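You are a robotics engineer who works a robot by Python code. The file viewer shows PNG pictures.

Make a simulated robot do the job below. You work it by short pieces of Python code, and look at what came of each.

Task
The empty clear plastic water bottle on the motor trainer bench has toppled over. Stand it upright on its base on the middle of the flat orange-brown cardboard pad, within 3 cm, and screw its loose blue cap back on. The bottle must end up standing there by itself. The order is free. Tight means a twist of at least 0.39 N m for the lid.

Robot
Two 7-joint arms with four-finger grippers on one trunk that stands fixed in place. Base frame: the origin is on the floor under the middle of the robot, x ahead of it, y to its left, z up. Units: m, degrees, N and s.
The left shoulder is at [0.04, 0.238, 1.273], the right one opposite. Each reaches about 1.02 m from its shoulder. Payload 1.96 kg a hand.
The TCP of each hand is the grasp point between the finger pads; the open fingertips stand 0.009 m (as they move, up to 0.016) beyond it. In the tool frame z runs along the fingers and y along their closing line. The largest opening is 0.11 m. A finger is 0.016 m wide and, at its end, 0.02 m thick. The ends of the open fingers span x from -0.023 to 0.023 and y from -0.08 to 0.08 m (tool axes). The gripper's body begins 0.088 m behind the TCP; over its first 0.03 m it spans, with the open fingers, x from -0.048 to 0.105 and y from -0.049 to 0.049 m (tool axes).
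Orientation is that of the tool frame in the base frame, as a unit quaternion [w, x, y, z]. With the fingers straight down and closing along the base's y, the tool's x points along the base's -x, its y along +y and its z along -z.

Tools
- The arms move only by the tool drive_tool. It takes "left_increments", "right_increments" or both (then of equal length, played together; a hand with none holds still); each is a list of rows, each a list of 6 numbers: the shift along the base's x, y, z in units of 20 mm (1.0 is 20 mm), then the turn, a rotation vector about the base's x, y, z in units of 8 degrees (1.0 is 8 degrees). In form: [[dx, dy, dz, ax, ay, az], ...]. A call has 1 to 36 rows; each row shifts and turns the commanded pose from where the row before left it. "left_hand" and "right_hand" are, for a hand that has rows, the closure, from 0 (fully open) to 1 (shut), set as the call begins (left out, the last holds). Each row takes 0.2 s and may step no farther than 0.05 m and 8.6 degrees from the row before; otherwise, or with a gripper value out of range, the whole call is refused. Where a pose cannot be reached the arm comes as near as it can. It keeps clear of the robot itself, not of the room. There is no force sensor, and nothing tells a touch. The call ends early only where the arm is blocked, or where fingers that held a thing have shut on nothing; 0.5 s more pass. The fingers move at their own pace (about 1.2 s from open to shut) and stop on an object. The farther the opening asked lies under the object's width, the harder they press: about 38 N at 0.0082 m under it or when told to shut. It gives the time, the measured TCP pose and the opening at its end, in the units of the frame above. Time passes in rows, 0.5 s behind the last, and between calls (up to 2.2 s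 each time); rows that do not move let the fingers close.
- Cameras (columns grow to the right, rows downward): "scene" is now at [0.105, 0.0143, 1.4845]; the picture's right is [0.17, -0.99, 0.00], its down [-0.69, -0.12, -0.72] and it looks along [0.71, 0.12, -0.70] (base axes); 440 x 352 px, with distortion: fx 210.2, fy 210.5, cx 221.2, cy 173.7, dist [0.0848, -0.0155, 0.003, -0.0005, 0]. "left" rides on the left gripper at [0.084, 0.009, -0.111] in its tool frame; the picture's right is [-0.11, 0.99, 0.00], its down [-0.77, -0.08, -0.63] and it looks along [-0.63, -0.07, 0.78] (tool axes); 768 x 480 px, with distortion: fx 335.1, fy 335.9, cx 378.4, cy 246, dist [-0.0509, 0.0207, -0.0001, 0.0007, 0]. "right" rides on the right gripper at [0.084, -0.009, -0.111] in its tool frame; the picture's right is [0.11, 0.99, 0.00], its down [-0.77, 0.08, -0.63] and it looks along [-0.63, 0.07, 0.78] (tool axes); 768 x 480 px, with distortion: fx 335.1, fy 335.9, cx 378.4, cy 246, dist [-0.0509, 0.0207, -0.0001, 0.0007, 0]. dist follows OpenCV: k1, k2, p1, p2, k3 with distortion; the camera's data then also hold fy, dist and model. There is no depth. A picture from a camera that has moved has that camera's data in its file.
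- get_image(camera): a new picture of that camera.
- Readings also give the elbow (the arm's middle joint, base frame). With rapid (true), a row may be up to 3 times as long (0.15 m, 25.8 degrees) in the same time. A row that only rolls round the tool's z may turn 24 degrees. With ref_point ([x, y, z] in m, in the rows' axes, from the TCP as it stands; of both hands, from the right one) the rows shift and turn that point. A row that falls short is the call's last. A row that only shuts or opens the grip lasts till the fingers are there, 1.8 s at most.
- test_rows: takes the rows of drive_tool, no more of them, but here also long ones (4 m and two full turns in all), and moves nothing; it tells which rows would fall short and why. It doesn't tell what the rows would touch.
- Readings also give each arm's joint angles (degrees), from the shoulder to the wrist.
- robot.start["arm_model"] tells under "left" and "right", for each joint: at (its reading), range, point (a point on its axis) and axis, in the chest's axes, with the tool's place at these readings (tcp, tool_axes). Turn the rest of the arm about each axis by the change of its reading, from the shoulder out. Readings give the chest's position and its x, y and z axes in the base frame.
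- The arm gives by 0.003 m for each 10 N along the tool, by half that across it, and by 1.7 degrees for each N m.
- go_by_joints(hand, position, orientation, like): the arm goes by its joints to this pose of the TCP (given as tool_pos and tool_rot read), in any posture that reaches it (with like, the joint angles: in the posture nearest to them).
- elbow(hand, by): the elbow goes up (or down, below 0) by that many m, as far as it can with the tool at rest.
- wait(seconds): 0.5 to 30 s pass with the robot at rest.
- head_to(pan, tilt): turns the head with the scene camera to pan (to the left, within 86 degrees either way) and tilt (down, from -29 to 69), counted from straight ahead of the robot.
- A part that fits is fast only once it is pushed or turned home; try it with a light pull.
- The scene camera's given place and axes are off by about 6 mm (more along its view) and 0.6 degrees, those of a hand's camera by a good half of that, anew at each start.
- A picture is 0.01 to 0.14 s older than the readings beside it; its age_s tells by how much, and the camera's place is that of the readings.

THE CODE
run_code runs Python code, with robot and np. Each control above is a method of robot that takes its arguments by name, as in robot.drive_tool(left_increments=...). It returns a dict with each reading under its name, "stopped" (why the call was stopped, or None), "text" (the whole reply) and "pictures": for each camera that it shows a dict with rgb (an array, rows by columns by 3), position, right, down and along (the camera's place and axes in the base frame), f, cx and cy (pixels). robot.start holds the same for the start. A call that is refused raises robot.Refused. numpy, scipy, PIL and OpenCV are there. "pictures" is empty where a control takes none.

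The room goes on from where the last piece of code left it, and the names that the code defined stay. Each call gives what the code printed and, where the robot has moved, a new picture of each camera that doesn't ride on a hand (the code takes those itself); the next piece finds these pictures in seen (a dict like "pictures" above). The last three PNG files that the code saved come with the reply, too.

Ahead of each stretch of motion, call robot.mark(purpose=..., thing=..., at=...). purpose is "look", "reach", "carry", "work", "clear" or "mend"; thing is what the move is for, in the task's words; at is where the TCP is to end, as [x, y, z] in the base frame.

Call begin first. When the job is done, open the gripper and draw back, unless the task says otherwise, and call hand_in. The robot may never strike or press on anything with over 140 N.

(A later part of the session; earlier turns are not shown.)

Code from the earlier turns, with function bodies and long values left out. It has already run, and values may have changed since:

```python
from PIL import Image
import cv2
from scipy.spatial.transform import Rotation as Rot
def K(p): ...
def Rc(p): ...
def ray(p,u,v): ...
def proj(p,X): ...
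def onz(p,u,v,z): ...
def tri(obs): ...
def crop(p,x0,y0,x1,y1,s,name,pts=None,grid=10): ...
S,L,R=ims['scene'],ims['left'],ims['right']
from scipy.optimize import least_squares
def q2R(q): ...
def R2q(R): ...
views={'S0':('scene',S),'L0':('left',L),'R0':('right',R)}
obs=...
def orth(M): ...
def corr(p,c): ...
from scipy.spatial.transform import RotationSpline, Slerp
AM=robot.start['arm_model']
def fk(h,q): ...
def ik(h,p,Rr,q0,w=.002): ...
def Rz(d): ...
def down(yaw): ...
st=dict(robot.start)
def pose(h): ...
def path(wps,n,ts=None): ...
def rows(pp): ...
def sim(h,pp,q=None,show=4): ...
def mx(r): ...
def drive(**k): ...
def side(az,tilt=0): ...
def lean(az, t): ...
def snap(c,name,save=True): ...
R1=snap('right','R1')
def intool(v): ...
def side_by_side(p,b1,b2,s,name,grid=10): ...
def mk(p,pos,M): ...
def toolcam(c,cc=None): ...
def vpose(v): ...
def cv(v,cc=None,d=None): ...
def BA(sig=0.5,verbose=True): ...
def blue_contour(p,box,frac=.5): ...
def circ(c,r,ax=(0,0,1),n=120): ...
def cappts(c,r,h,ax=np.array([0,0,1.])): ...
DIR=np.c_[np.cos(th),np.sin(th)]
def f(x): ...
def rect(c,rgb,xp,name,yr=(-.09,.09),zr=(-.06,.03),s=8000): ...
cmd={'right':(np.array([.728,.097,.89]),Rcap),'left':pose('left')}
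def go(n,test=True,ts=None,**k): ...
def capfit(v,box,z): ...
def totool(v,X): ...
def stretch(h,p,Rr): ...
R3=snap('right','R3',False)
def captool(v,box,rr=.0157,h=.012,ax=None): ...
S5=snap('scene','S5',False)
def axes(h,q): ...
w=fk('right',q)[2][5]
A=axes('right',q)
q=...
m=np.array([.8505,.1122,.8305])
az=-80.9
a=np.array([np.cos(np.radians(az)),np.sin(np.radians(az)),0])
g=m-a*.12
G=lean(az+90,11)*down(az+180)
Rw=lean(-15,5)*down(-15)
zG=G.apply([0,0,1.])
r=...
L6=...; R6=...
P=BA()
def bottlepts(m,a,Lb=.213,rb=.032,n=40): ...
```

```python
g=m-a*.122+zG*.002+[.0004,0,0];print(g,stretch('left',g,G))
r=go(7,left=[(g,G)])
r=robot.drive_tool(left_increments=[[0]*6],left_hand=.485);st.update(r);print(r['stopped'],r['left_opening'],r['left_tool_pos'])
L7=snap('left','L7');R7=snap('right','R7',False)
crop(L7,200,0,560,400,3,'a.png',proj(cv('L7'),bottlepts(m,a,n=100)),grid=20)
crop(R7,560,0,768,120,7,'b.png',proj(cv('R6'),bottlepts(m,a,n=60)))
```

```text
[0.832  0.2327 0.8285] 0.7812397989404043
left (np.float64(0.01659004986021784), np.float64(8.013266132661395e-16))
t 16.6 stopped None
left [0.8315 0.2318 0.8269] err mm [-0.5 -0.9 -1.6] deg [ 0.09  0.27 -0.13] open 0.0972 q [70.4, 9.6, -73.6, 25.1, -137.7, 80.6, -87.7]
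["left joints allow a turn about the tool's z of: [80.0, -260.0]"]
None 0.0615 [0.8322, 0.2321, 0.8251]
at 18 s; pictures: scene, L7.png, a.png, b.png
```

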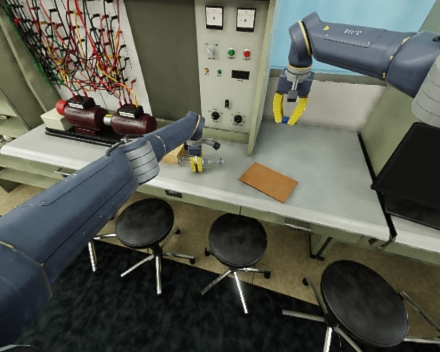

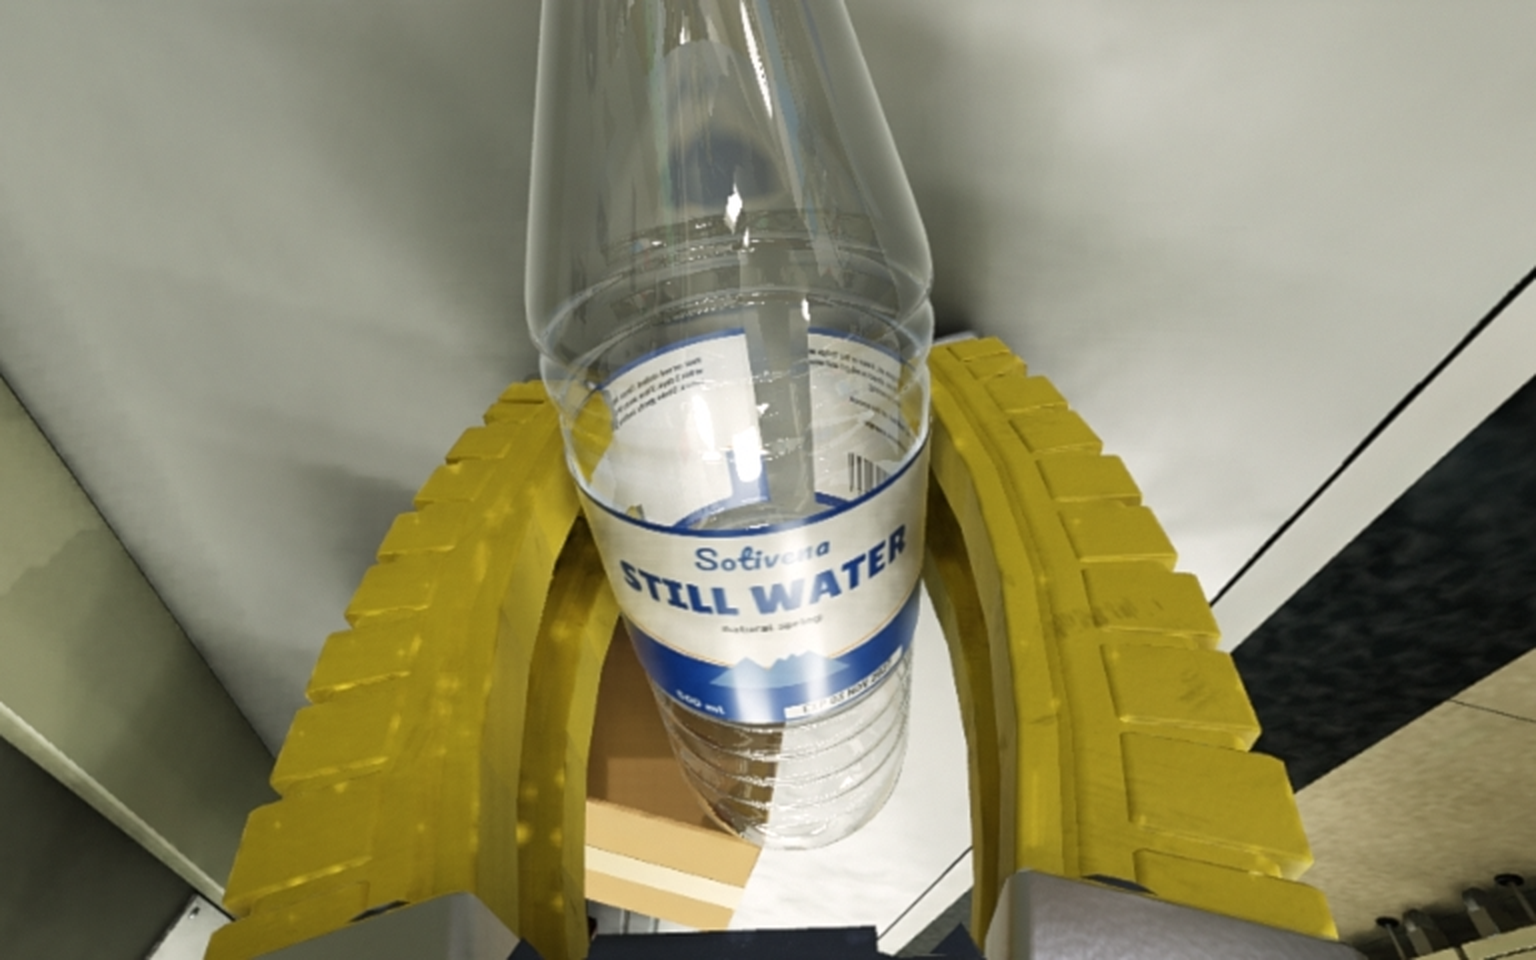

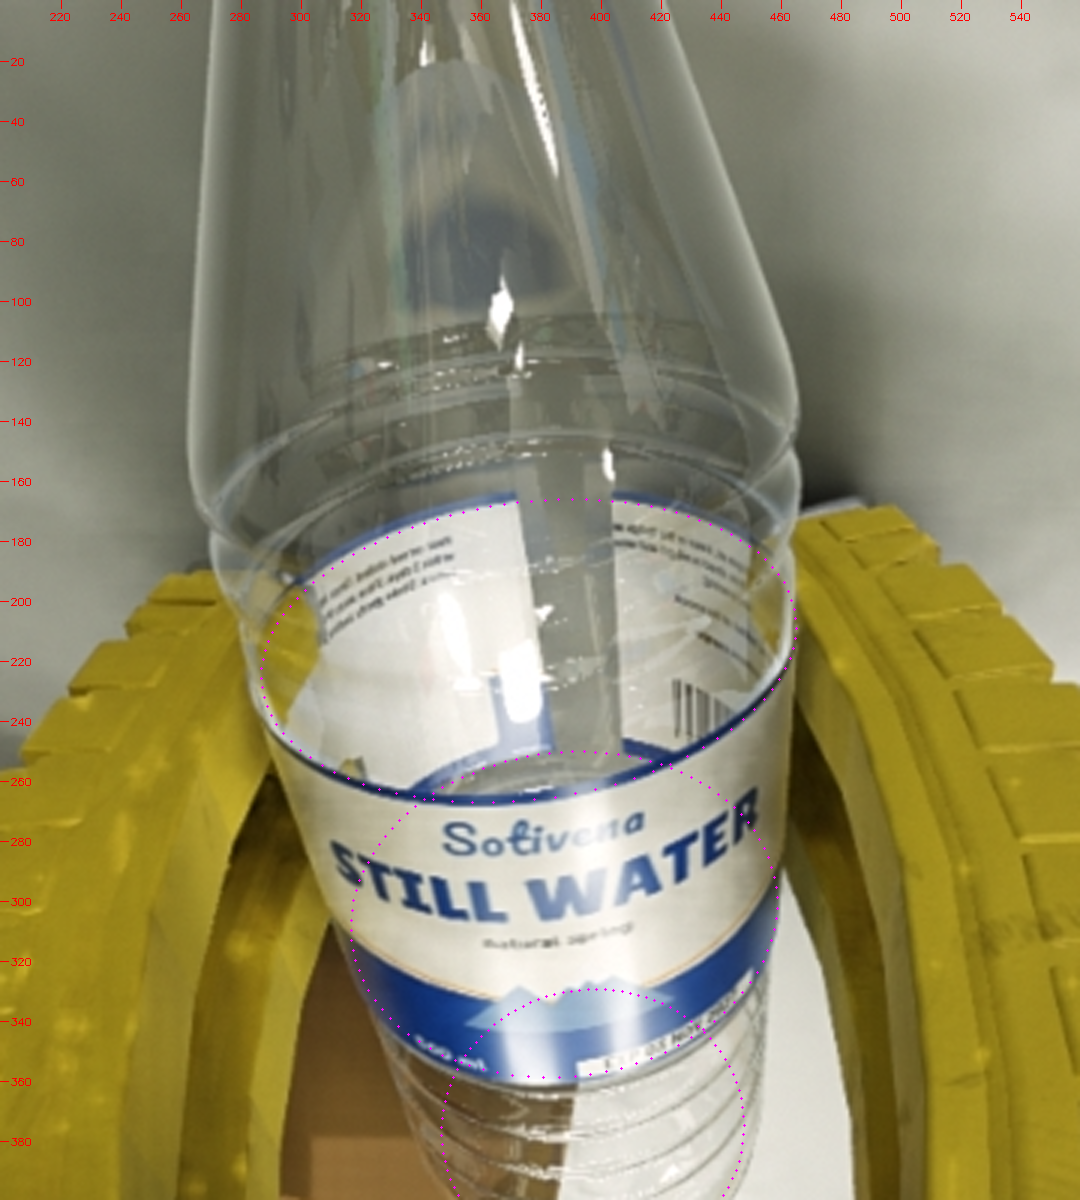

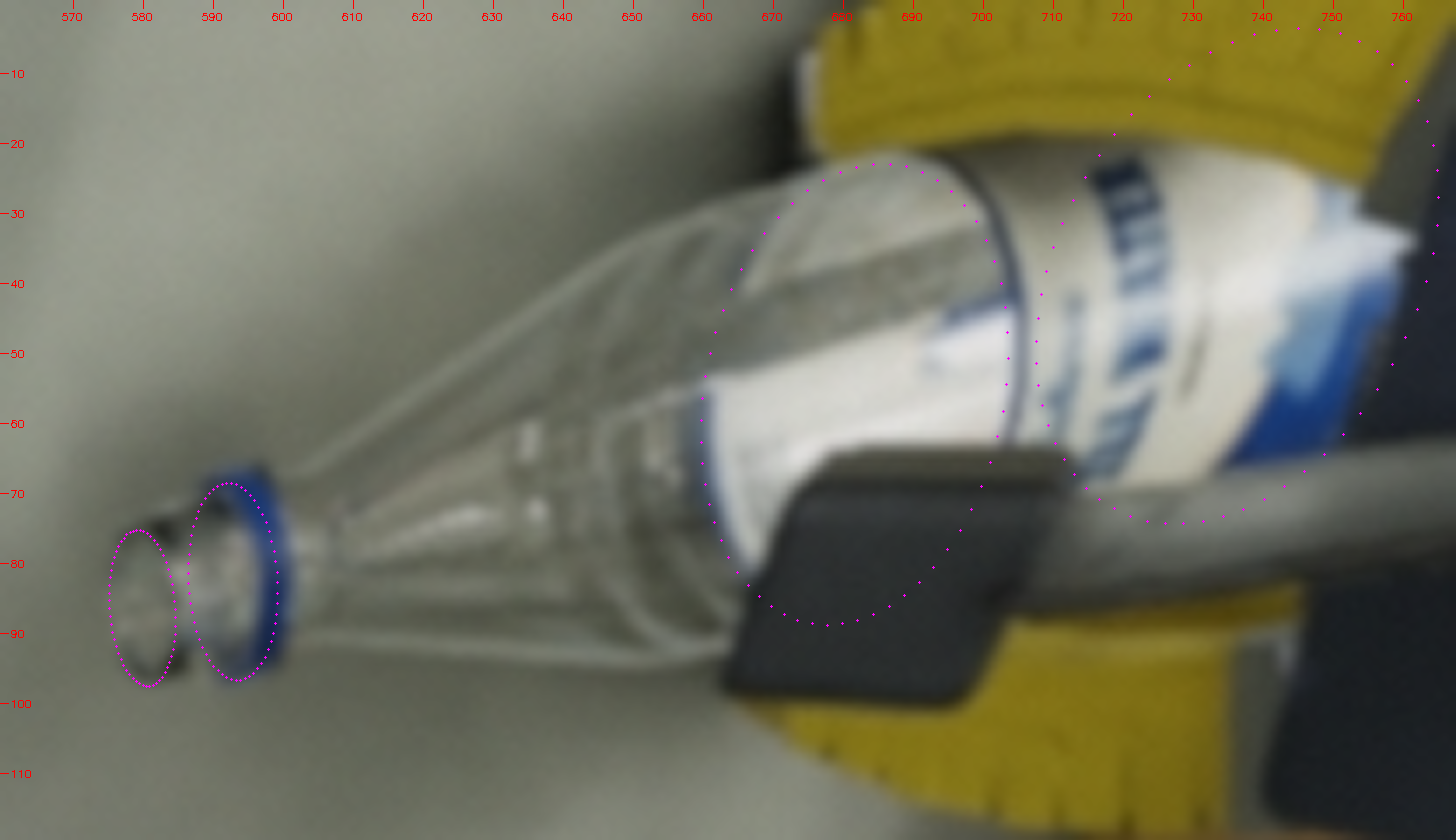

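```python
padc=np.mean([P[k] for k in('padA','padB','padC','padD')],0);print(padc)
U=side(-62);bc=np.array([.781,-.101]);tl=np.r_[bc,.895]+U.apply([0,0,.004])
robot.mark(purpose='carry',thing='water bottle',at=tl.tolist())
sl=Slerp([0,1],Rot.concatenate([G,U]))
wp=[(g+[-.008,-.018,.06],sl(.03)),([.80,.10,.945],sl(.55)),(tl+[0,.02,.04],sl(.97)),(tl+[0,0,.018],U)]
ts=np.array([0,.17,.53,.86,1])
pp=path([cmd['left']]+wp,24,ts)
for p_,R_ in list(zip(*pp))[::2]:
    b=circ(p_+R_.apply([-.091,0,-.004]),.032,R_.apply([1,0,0]));print(np.round(p_,3),'base zmin %.3f ymax %.3f'%(b[:,2].min(),b[:,1].max()),'mouth',np.round(p_+R_.apply([.122,0,0]),3))
r=go(24,left=wp,ts={'left':ts})
if r:
    R8=snap('right','R8');L8=snap('left','L8');S8=snap('scene','S8',False);crop(S8,180,80,330,220,8,'c.png')
```

```text
[ 0.7851 -0.1001  0.8041]
[0.832 0.233 0.829] base zmin 0.800 ymax 0.328 mouth [0.851 0.112 0.829]
[0.831 0.232 0.836] base zmin 0.808 ymax 0.327 mouth [0.851 0.111 0.837]
[0.829 0.227 0.858] base zmin 0.829 ymax 0.322 mouth [0.848 0.107 0.861]
[0.824 0.215 0.888] base zmin 0.856 ymax 0.310 mouth [0.844 0.095 0.893]
[0.817 0.191 0.913] base zmin 0.860 ymax 0.289 mouth [0.838 0.076 0.948]
[0.809 0.155 0.933] base zmin 0.862 ymax 0.251 mouth [0.829 0.053 0.997]
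[0.802 0.112 0.944] base zmin 0.860 ymax 0.200 mouth [0.819 0.028 1.032]
[0.795 0.056 0.944] base zmin 0.852 ymax 0.133 mouth [ 0.808 -0.005  1.049]
[ 0.787 -0.019  0.941] base zmin 0.846 ymax 0.043 mouth [ 0.796 -0.056  1.057]
[ 0.783 -0.077  0.936] base zmin 0.843 ymax -0.033 mouth [ 0.786 -0.089  1.058]
[ 0.783 -0.097  0.927] base zmin 0.835 ymax -0.060 mouth [ 0.784 -0.1    1.049]
[ 0.783 -0.104  0.917] base zmin 0.825 ymax -0.068 mouth [ 0.783 -0.105  1.039]
[ 0.783 -0.105  0.913] base zmin 0.822 ymax -0.069 mouth [ 0.783 -0.105  1.035]
left (np.float64(0.03803389270824969), np.float64(7.244040143989234))
t 23.2 stopped None
left [ 0.7818 -0.1046  0.9116] err mm [-1.1 -0.1 -1.4] deg [0.13 0.21 0.06] open 0.062 q [40.2, -3.6, -21.2, 49.1, -91.0, 51.1, -105.8]
["left joints allow a turn about the tool's z of: [60.0, -280.0]"]
at 23 s; pictures: scene, R8.png, L8.png, c.png
```

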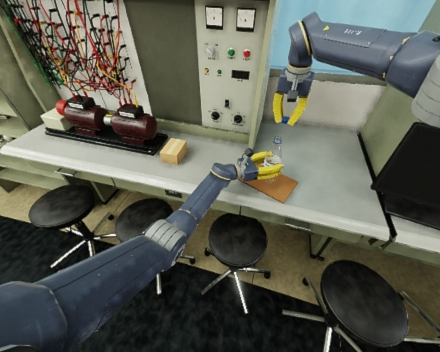

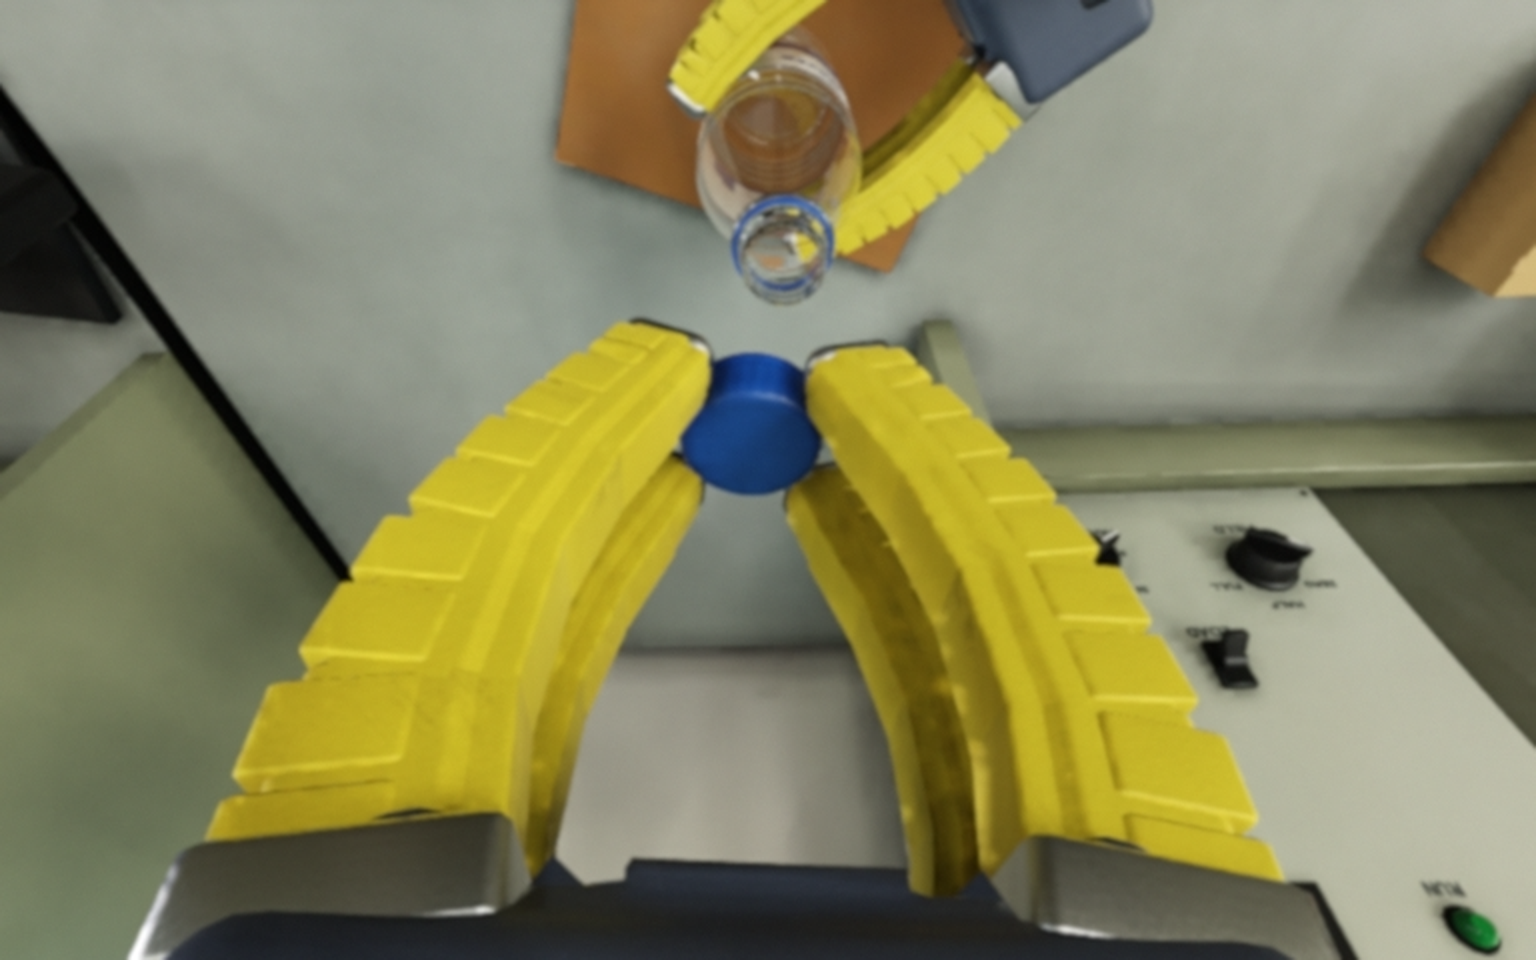

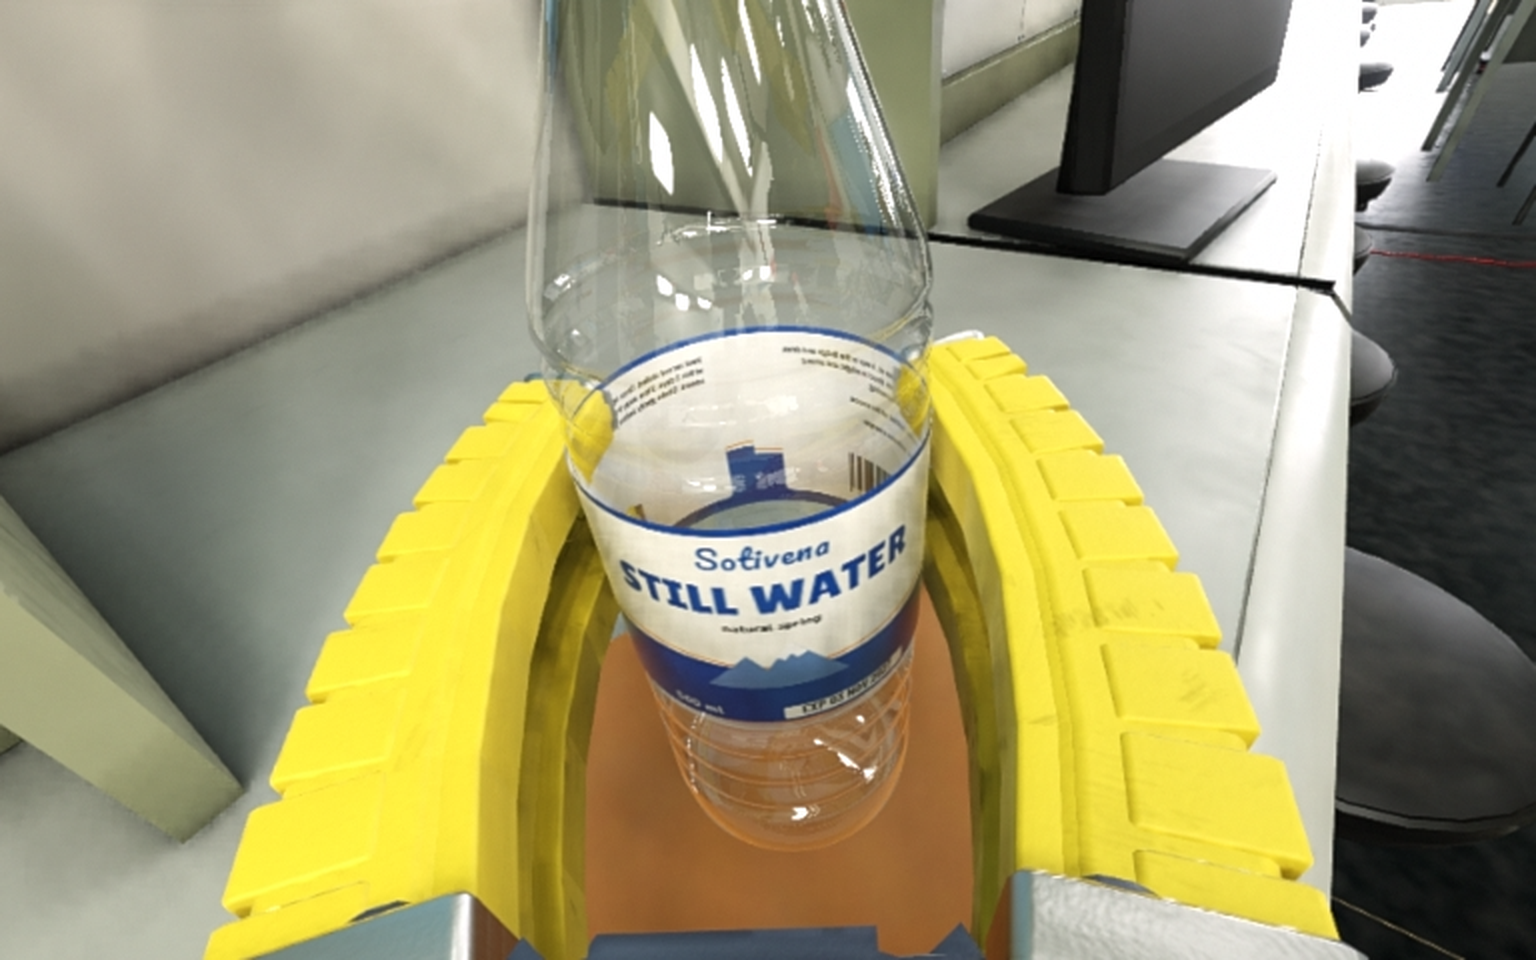

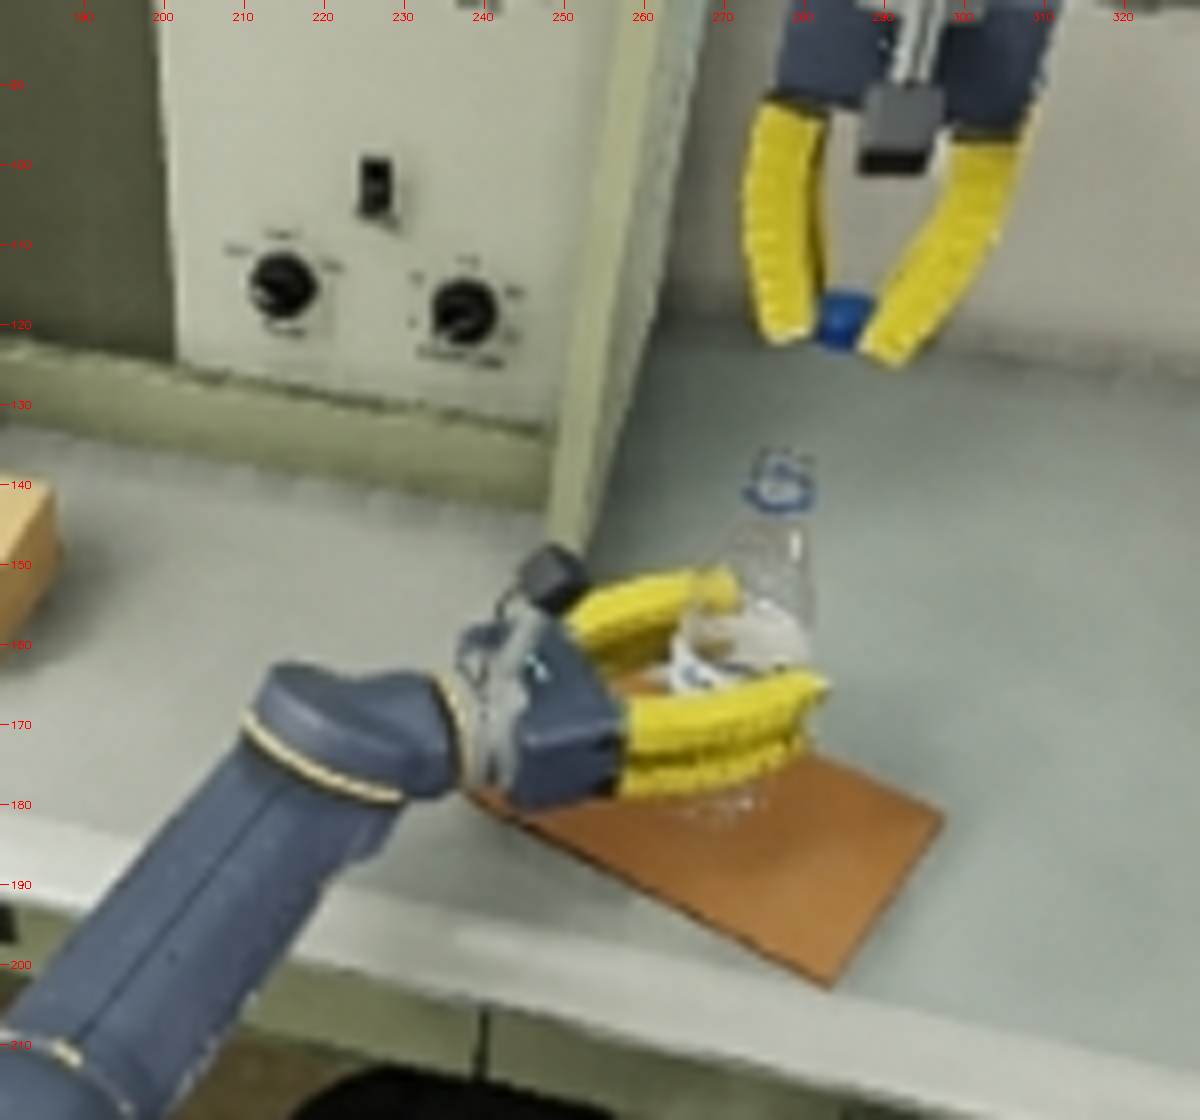

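```python
def ringfit(v,box,x0,rr=.0146,name=None,fixz=None):
    p=views[v][1];X0,Y0,X1,Y1=box;im=p['rgb'].astype(np.float32);b=cv2.GaussianBlur(im[...,2]-im[...,0],(0,0),.7)
    V=cv(v)
    from scipy.ndimage import map_coordinates
    from scipy.optimize import minimize
    def f(x):
        uv=proj(V,circ(x[:3]/1e3 if fixz is None else np.r_[x[:2]/1e3,fixz],rr if fixz is None else x[2]/1e3));return -map_coordinates(b,[uv[:,1],uv[:,0]],order=1).mean()
    s0=np.array(x0)*1e3
    if fixz is not None:s0[2]=rr*1e3
    s=minimize(f,s0,method='Nelder-Mead',options=dict(initial_simplex=s0+np.vstack([np.zeros(3),np.eye(3)*.7])))
    return s.x/1e3
rg=onz(cv('R8'),391.5,121.5,1.0205);print(rg,tri([(cv('R8'),391.5,121.5),(cv('S8'),277,140.7)]))
print(ringfit('R8',(0,0,0,0),rg,fixz=1.0205))
mm=rg+[0,0,.0137];up=np.array([0,0,1.])
crop(R8,320,0,460,165,7,'a.png',proj(cv('R8'),bottlepts(mm,up,n=60)))
crop(L8,250,140,500,440,4,'b.png',proj(cv('L8'),bottlepts(mm,up,n=100)),grid=20)
crop(L,365,230,405,285,18,'c.png',proj(cv('L0'),bottlepts(m,a)),grid=5)
```

```text
[ 0.7782 -0.0995  1.0205] (array([ 0.7772, -0.0987,  1.0231]), [array([1.2, 0.1]), array([0.2, 0.1])])
[ 0.7789 -0.0999  0.0144]
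at 23 s; pictures: a.png, b.png, c.png
```

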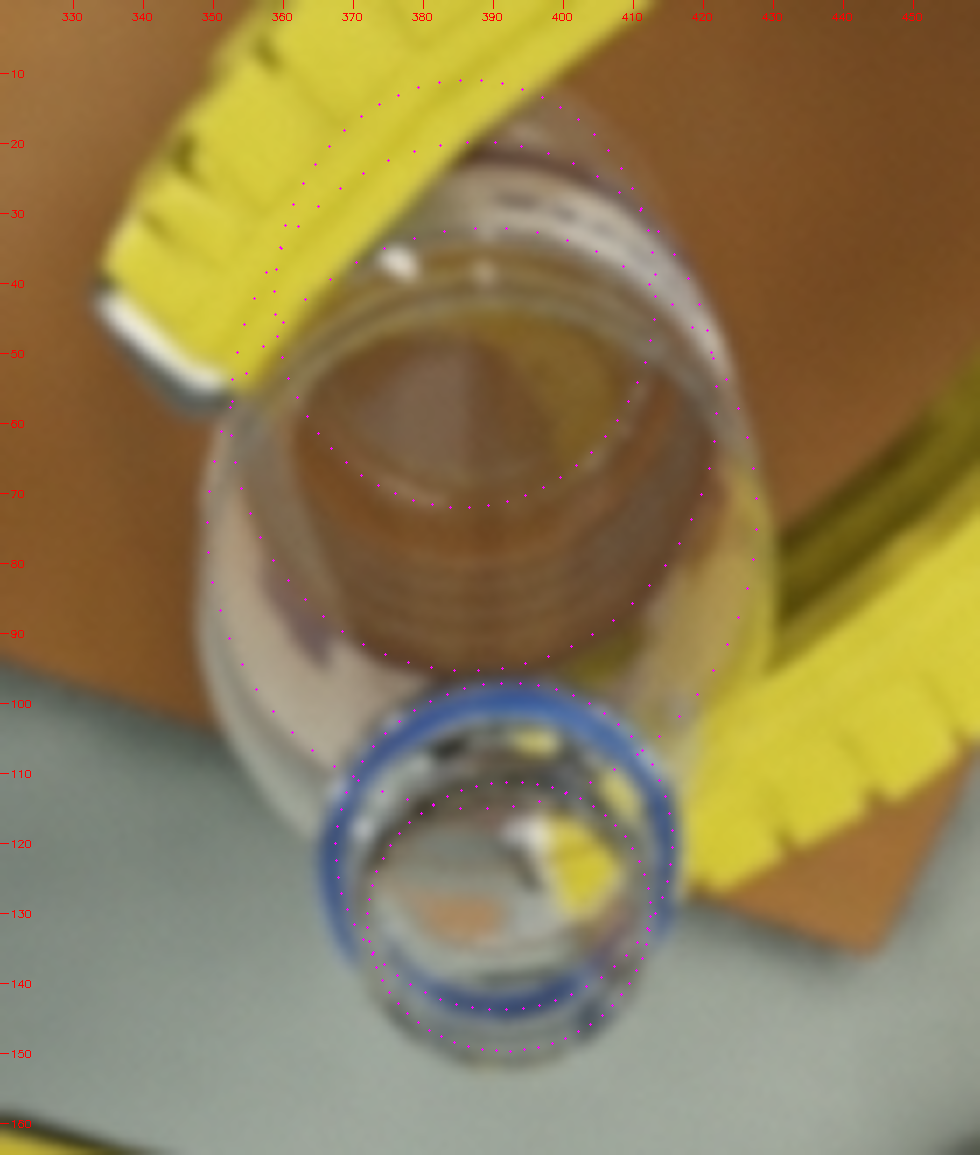

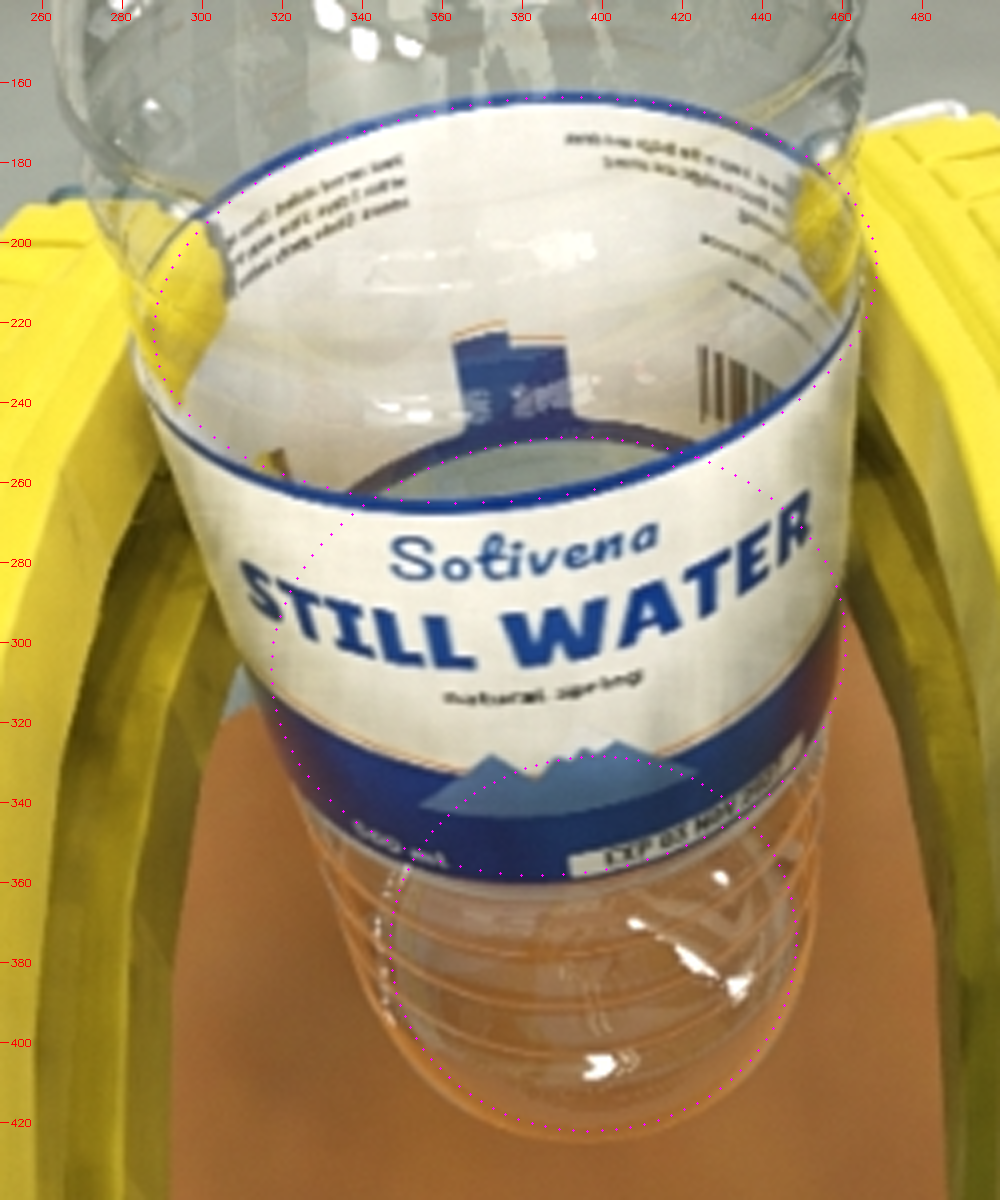

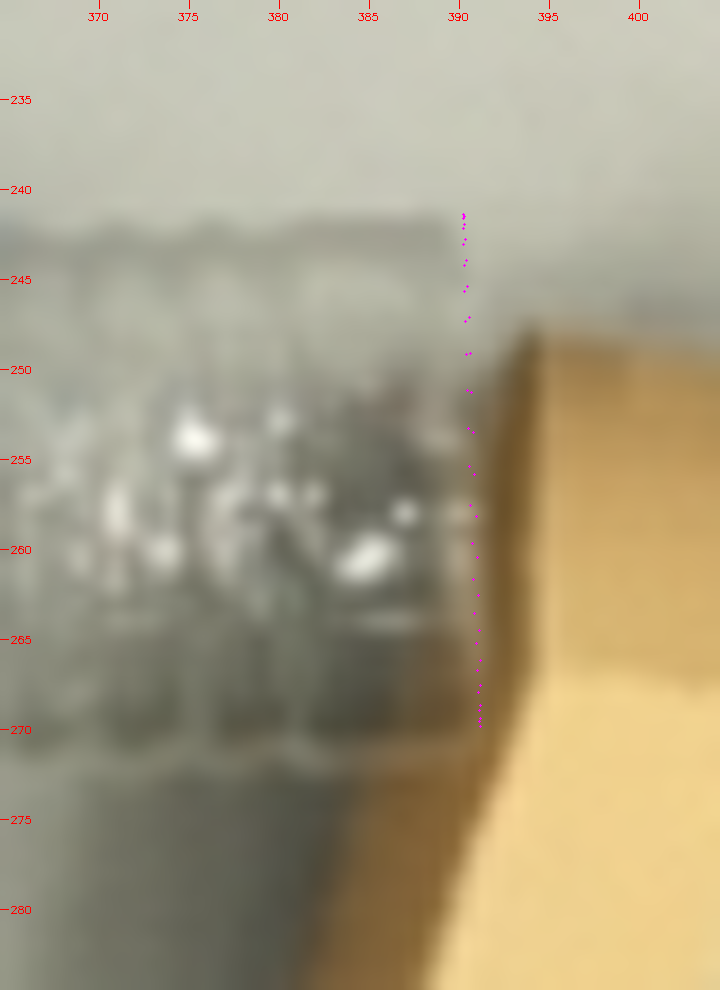

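```python
from scipy.ndimage import map_coordinates
axc=(lean(0,6.3)*down(0)).inv().apply([0,0,1.]);print(axc)
ct=blue_contour(R6,(330,165,425,260));V=toolcam('right')
sel=(np.abs(DIR[:,0])<.42)|(np.abs(DIR[:,1])<.08)
def f(x): return ((proj(V,cappts(x[:3],.0157,x[3],axc))@DIR.T).max(0)-(ct@DIR.T).max(0))[sel]
s=least_squares(f,[0,0,.007,.012],x_scale=.01);print(s.x,s.fun.std())
capT=s.x[:3]
Rs0=lean(-10,6.3)*down(-10)
mouth=np.array([.7807,-.0999,1.0172])
tr=mouth+[0,0,.012+.022]-Rs0.apply(capT);print(tr)
r=go(7,left=[(cmd['left'][0]+[.002,0,-.0178],U)],right=[(tr,Rs0)])
if r:
    R9=snap('right','R9',False);L9=snap('left','L9');S9=snap('scene','S9',False);crop(S9,220,100,320,200,10,'c.png')
    crop(R9,300,80,460,260,6,'a.png',proj(cv('R9'),bottlepts(mouth,up,n=60)[:120]))
```

```text
[-0.1097  0.     -0.994 ]
[-0.0066  0.0007  0.0129  0.0153] 0.161754994287249
[ 0.7727 -0.0992  1.0633]
left (np.float64(0.0034118108849611017), np.float64(1.0548706503622821e-14))
right (np.float64(0.011079898690463946), np.float64(0.9840252812320099))
t 25.0 stopped None
left [ 0.7862 -0.105   0.8979] err mm [ 1.3 -0.5  2.7] deg [-0.07  0.04 -0.05] open 0.062 q [41.2, -4.6, -20.0, 44.2, -88.7, 52.7, -111.5]
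right [ 0.7727 -0.0968  1.0638] err mm [0.  2.4 0.5] deg [0.33 0.06 0.02] open 0.018 q [96.7, 12.6, -102.7, 56.9, -112.5, 96.4, -155.6]
["left joints allow a turn about the tool's z of: [60.0, -280.0]", "right joints allow a turn about the tool's z of: [340.0, -10.0]"]
at 25 s; pictures: scene, L9.png, c.png, a.png
```

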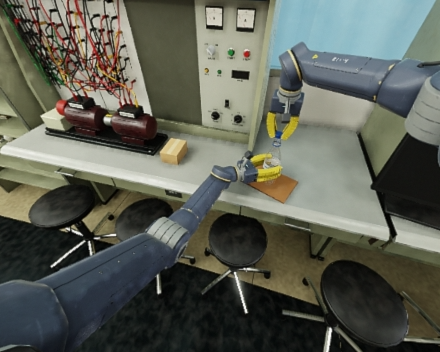

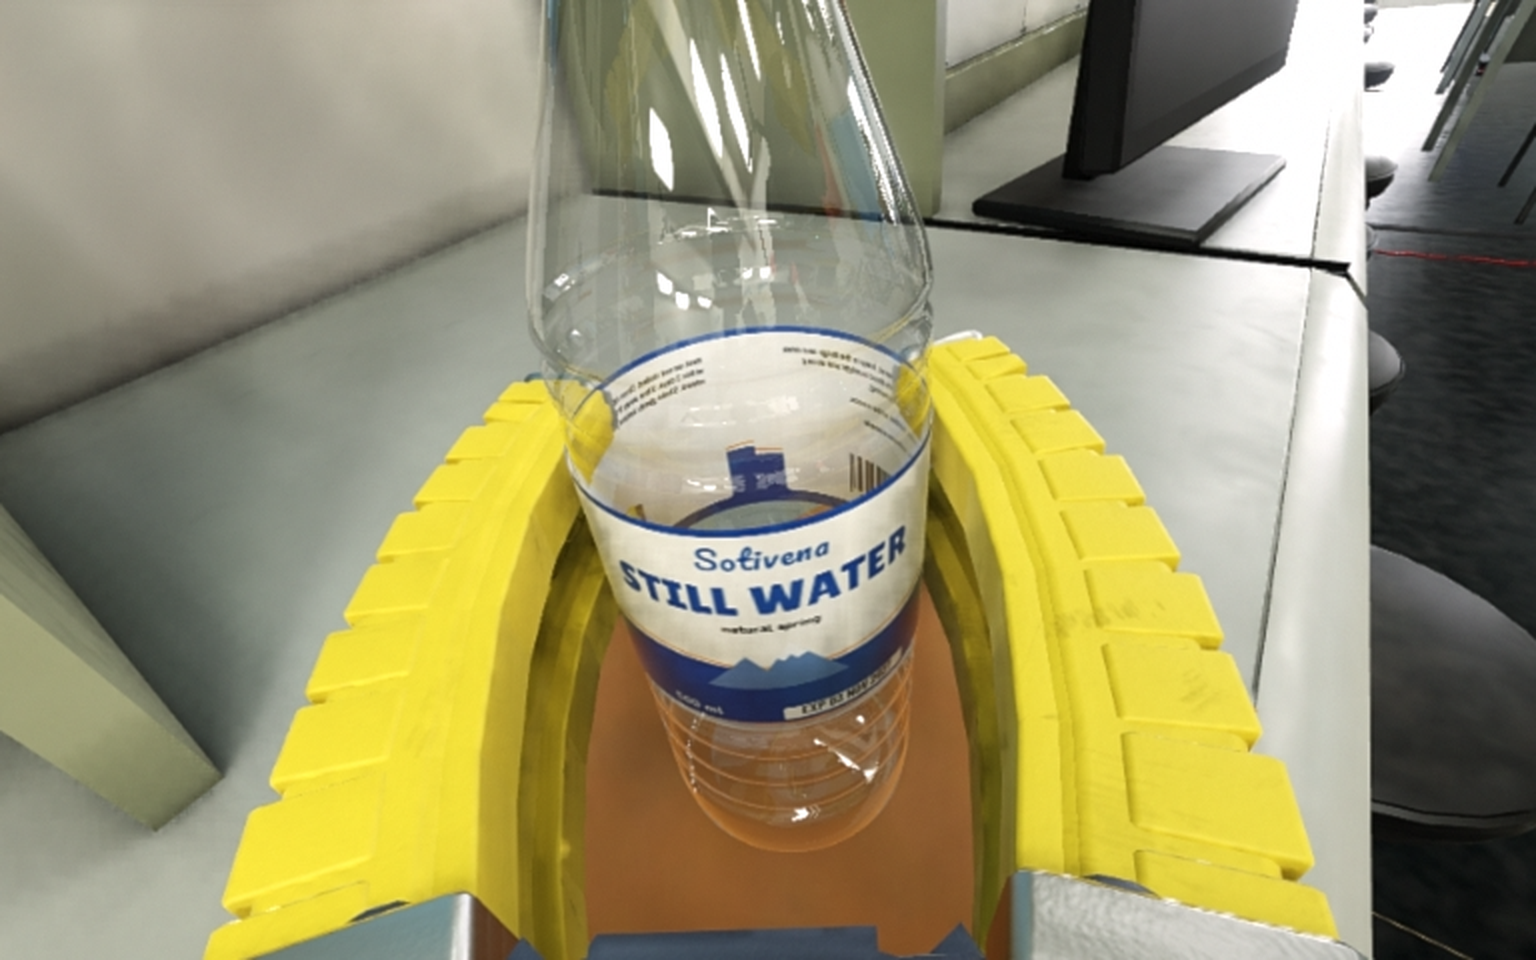

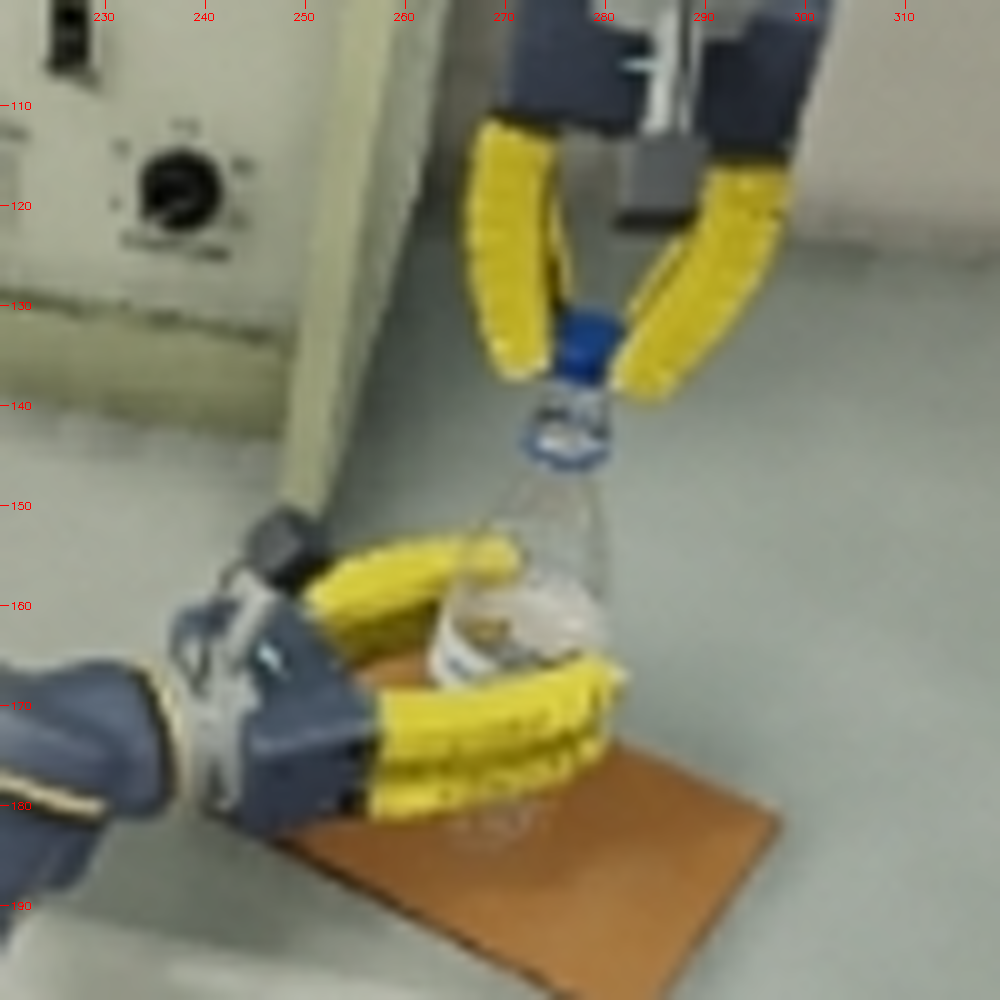

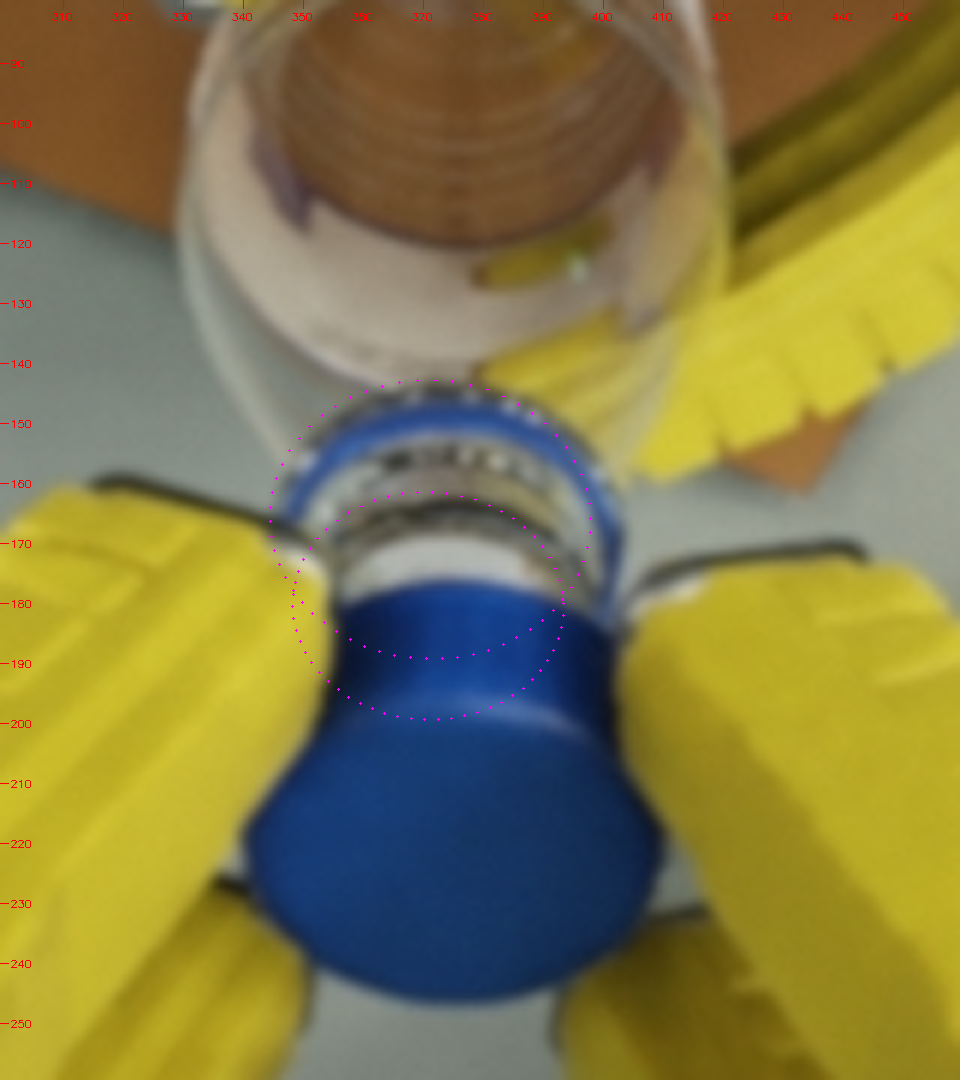

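```python
def edgefit(rgb,V,ptsf,x0,dirs,free,win=2.5,iters=4,chan=None):
    im=rgb.astype(np.float32);x=np.array(x0,float)
    for it in range(iters):
        uv=proj(V,ptsf(x));E=[]
        for d in dirs:
            p0=uv[np.argmax(uv@d)];t=np.arange(-win,win+.01,.1);q=p0+np.outer(t,d)
            pr=np.array([map_coordinates(im[...,k],[q[:,1]+.5*d[1],q[:,0]+.5*d[0]],order=1)-map_coordinates(im[...,k],[q[:,1]-.5*d[1],q[:,0]-.5*d[0]],order=1) for k in range(3)])
            gm=np.linalg.norm(pr,axis=0) if chan is None else np.maximum(np.array(chan)@pr,1e-3)
            w=np.maximum(gm-.6*gm.max(),0);E.append(p0@d+(w@t)/w.sum())
        E=np.array(E)
        def f(y):
            z=x.copy();z[free]=y;return (proj(V,ptsf(z))@dirs.T).max(0)-E
        s=least_squares(f,x[free],x_scale=.01,loss='soft_l1',f_scale=.3);x[free]=s.x
    return x,s.fun.std()
def cap2(c,r,h,ax,rho=.0018):
    ax=np.array(ax);return np.vstack([circ(c-ax*rho*(1-np.sin(t)),r-rho*(1-np.cos(t)),ax) for t in np.radians([0,30,50,70,90])]+[circ(c-ax*h,r,ax)])
for v in('R1','R2'):
    print(v,edgefit(views[v][1]['rgb'],cv(v),lambda x:cap2(x[:3],x[3],x[4],up),[.7362,.099,.8100,.0157,.012],DIR,[0,1,3,4]))
ax3=(lean(0,6.1)*down(0)).inv().apply(up)
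x3,e=edgefit(R3['rgb'],toolcam('right'),lambda x:cap2(x[:3],x[3],x[4],ax3),[-.0006,.0007,.007,.0158,.012],DIR[np.abs(DIR[:,0])<.8],[0,1,3,4]);print('R3',x3,e)
sel=(np.abs(DIR[:,0])<.5)
x6,e=edgefit(R6['rgb'],toolcam('right'),lambda x:cap2(x[:3],x[3],x[4],axc),[-.002,.0007,.007,.0158,.012],DIR[sel],[0,1,4]);print('R6',x6,e)
o,d1=ray(cv('R2'),383,337.8);o,d2=ray(cv('R2'),382.5,386);print('ring r',np.arccos(d1@d2)/2*np.linalg.norm(P['ring']-o))
o,d1=ray(cv('R2'),366,342);o,d2=ray(cv('R2'),366,381);print('neck r',np.arccos(d1@d2)/2*np.linalg.norm(P['mouth']-o))
def gam(p,g=.5):
    q=dict(p);q['rgb']=(255*(p['rgb']/255.)**g).astype(np.uint8);return q
crop(gam(R3),325,160,430,260,9,'a.png',proj(toolcam('right'),cap2(x3[:3],x3[3],x3[4],ax3))[::3])
Image.fromarray(R9['rgb']).resize((1536,960),Image.LANCZOS).save('b.png')
Image.fromarray(R3['rgb']).resize((1536,960),Image.LANCZOS).save('c.png')
```

```text
R1 (array([0.736 , 0.0992, 0.81  , 0.0154, 0.0123]), np.float64(0.2202038175205267))
R2 (array([0.7358, 0.0991, 0.81  , 0.0155, 0.0131]), np.float64(0.4306254771479639))
R3 [-0.0003  0.0005  0.007   0.0158  0.0124] 0.21481285031364905
R6 [-0.002   0.0004  0.007   0.0158  0.0127] 0.1501405020356553
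ring r 0.01559366367658031
neck r 0.012615138614190407
at 25 s; pictures: a.png, b.png, c.png
```

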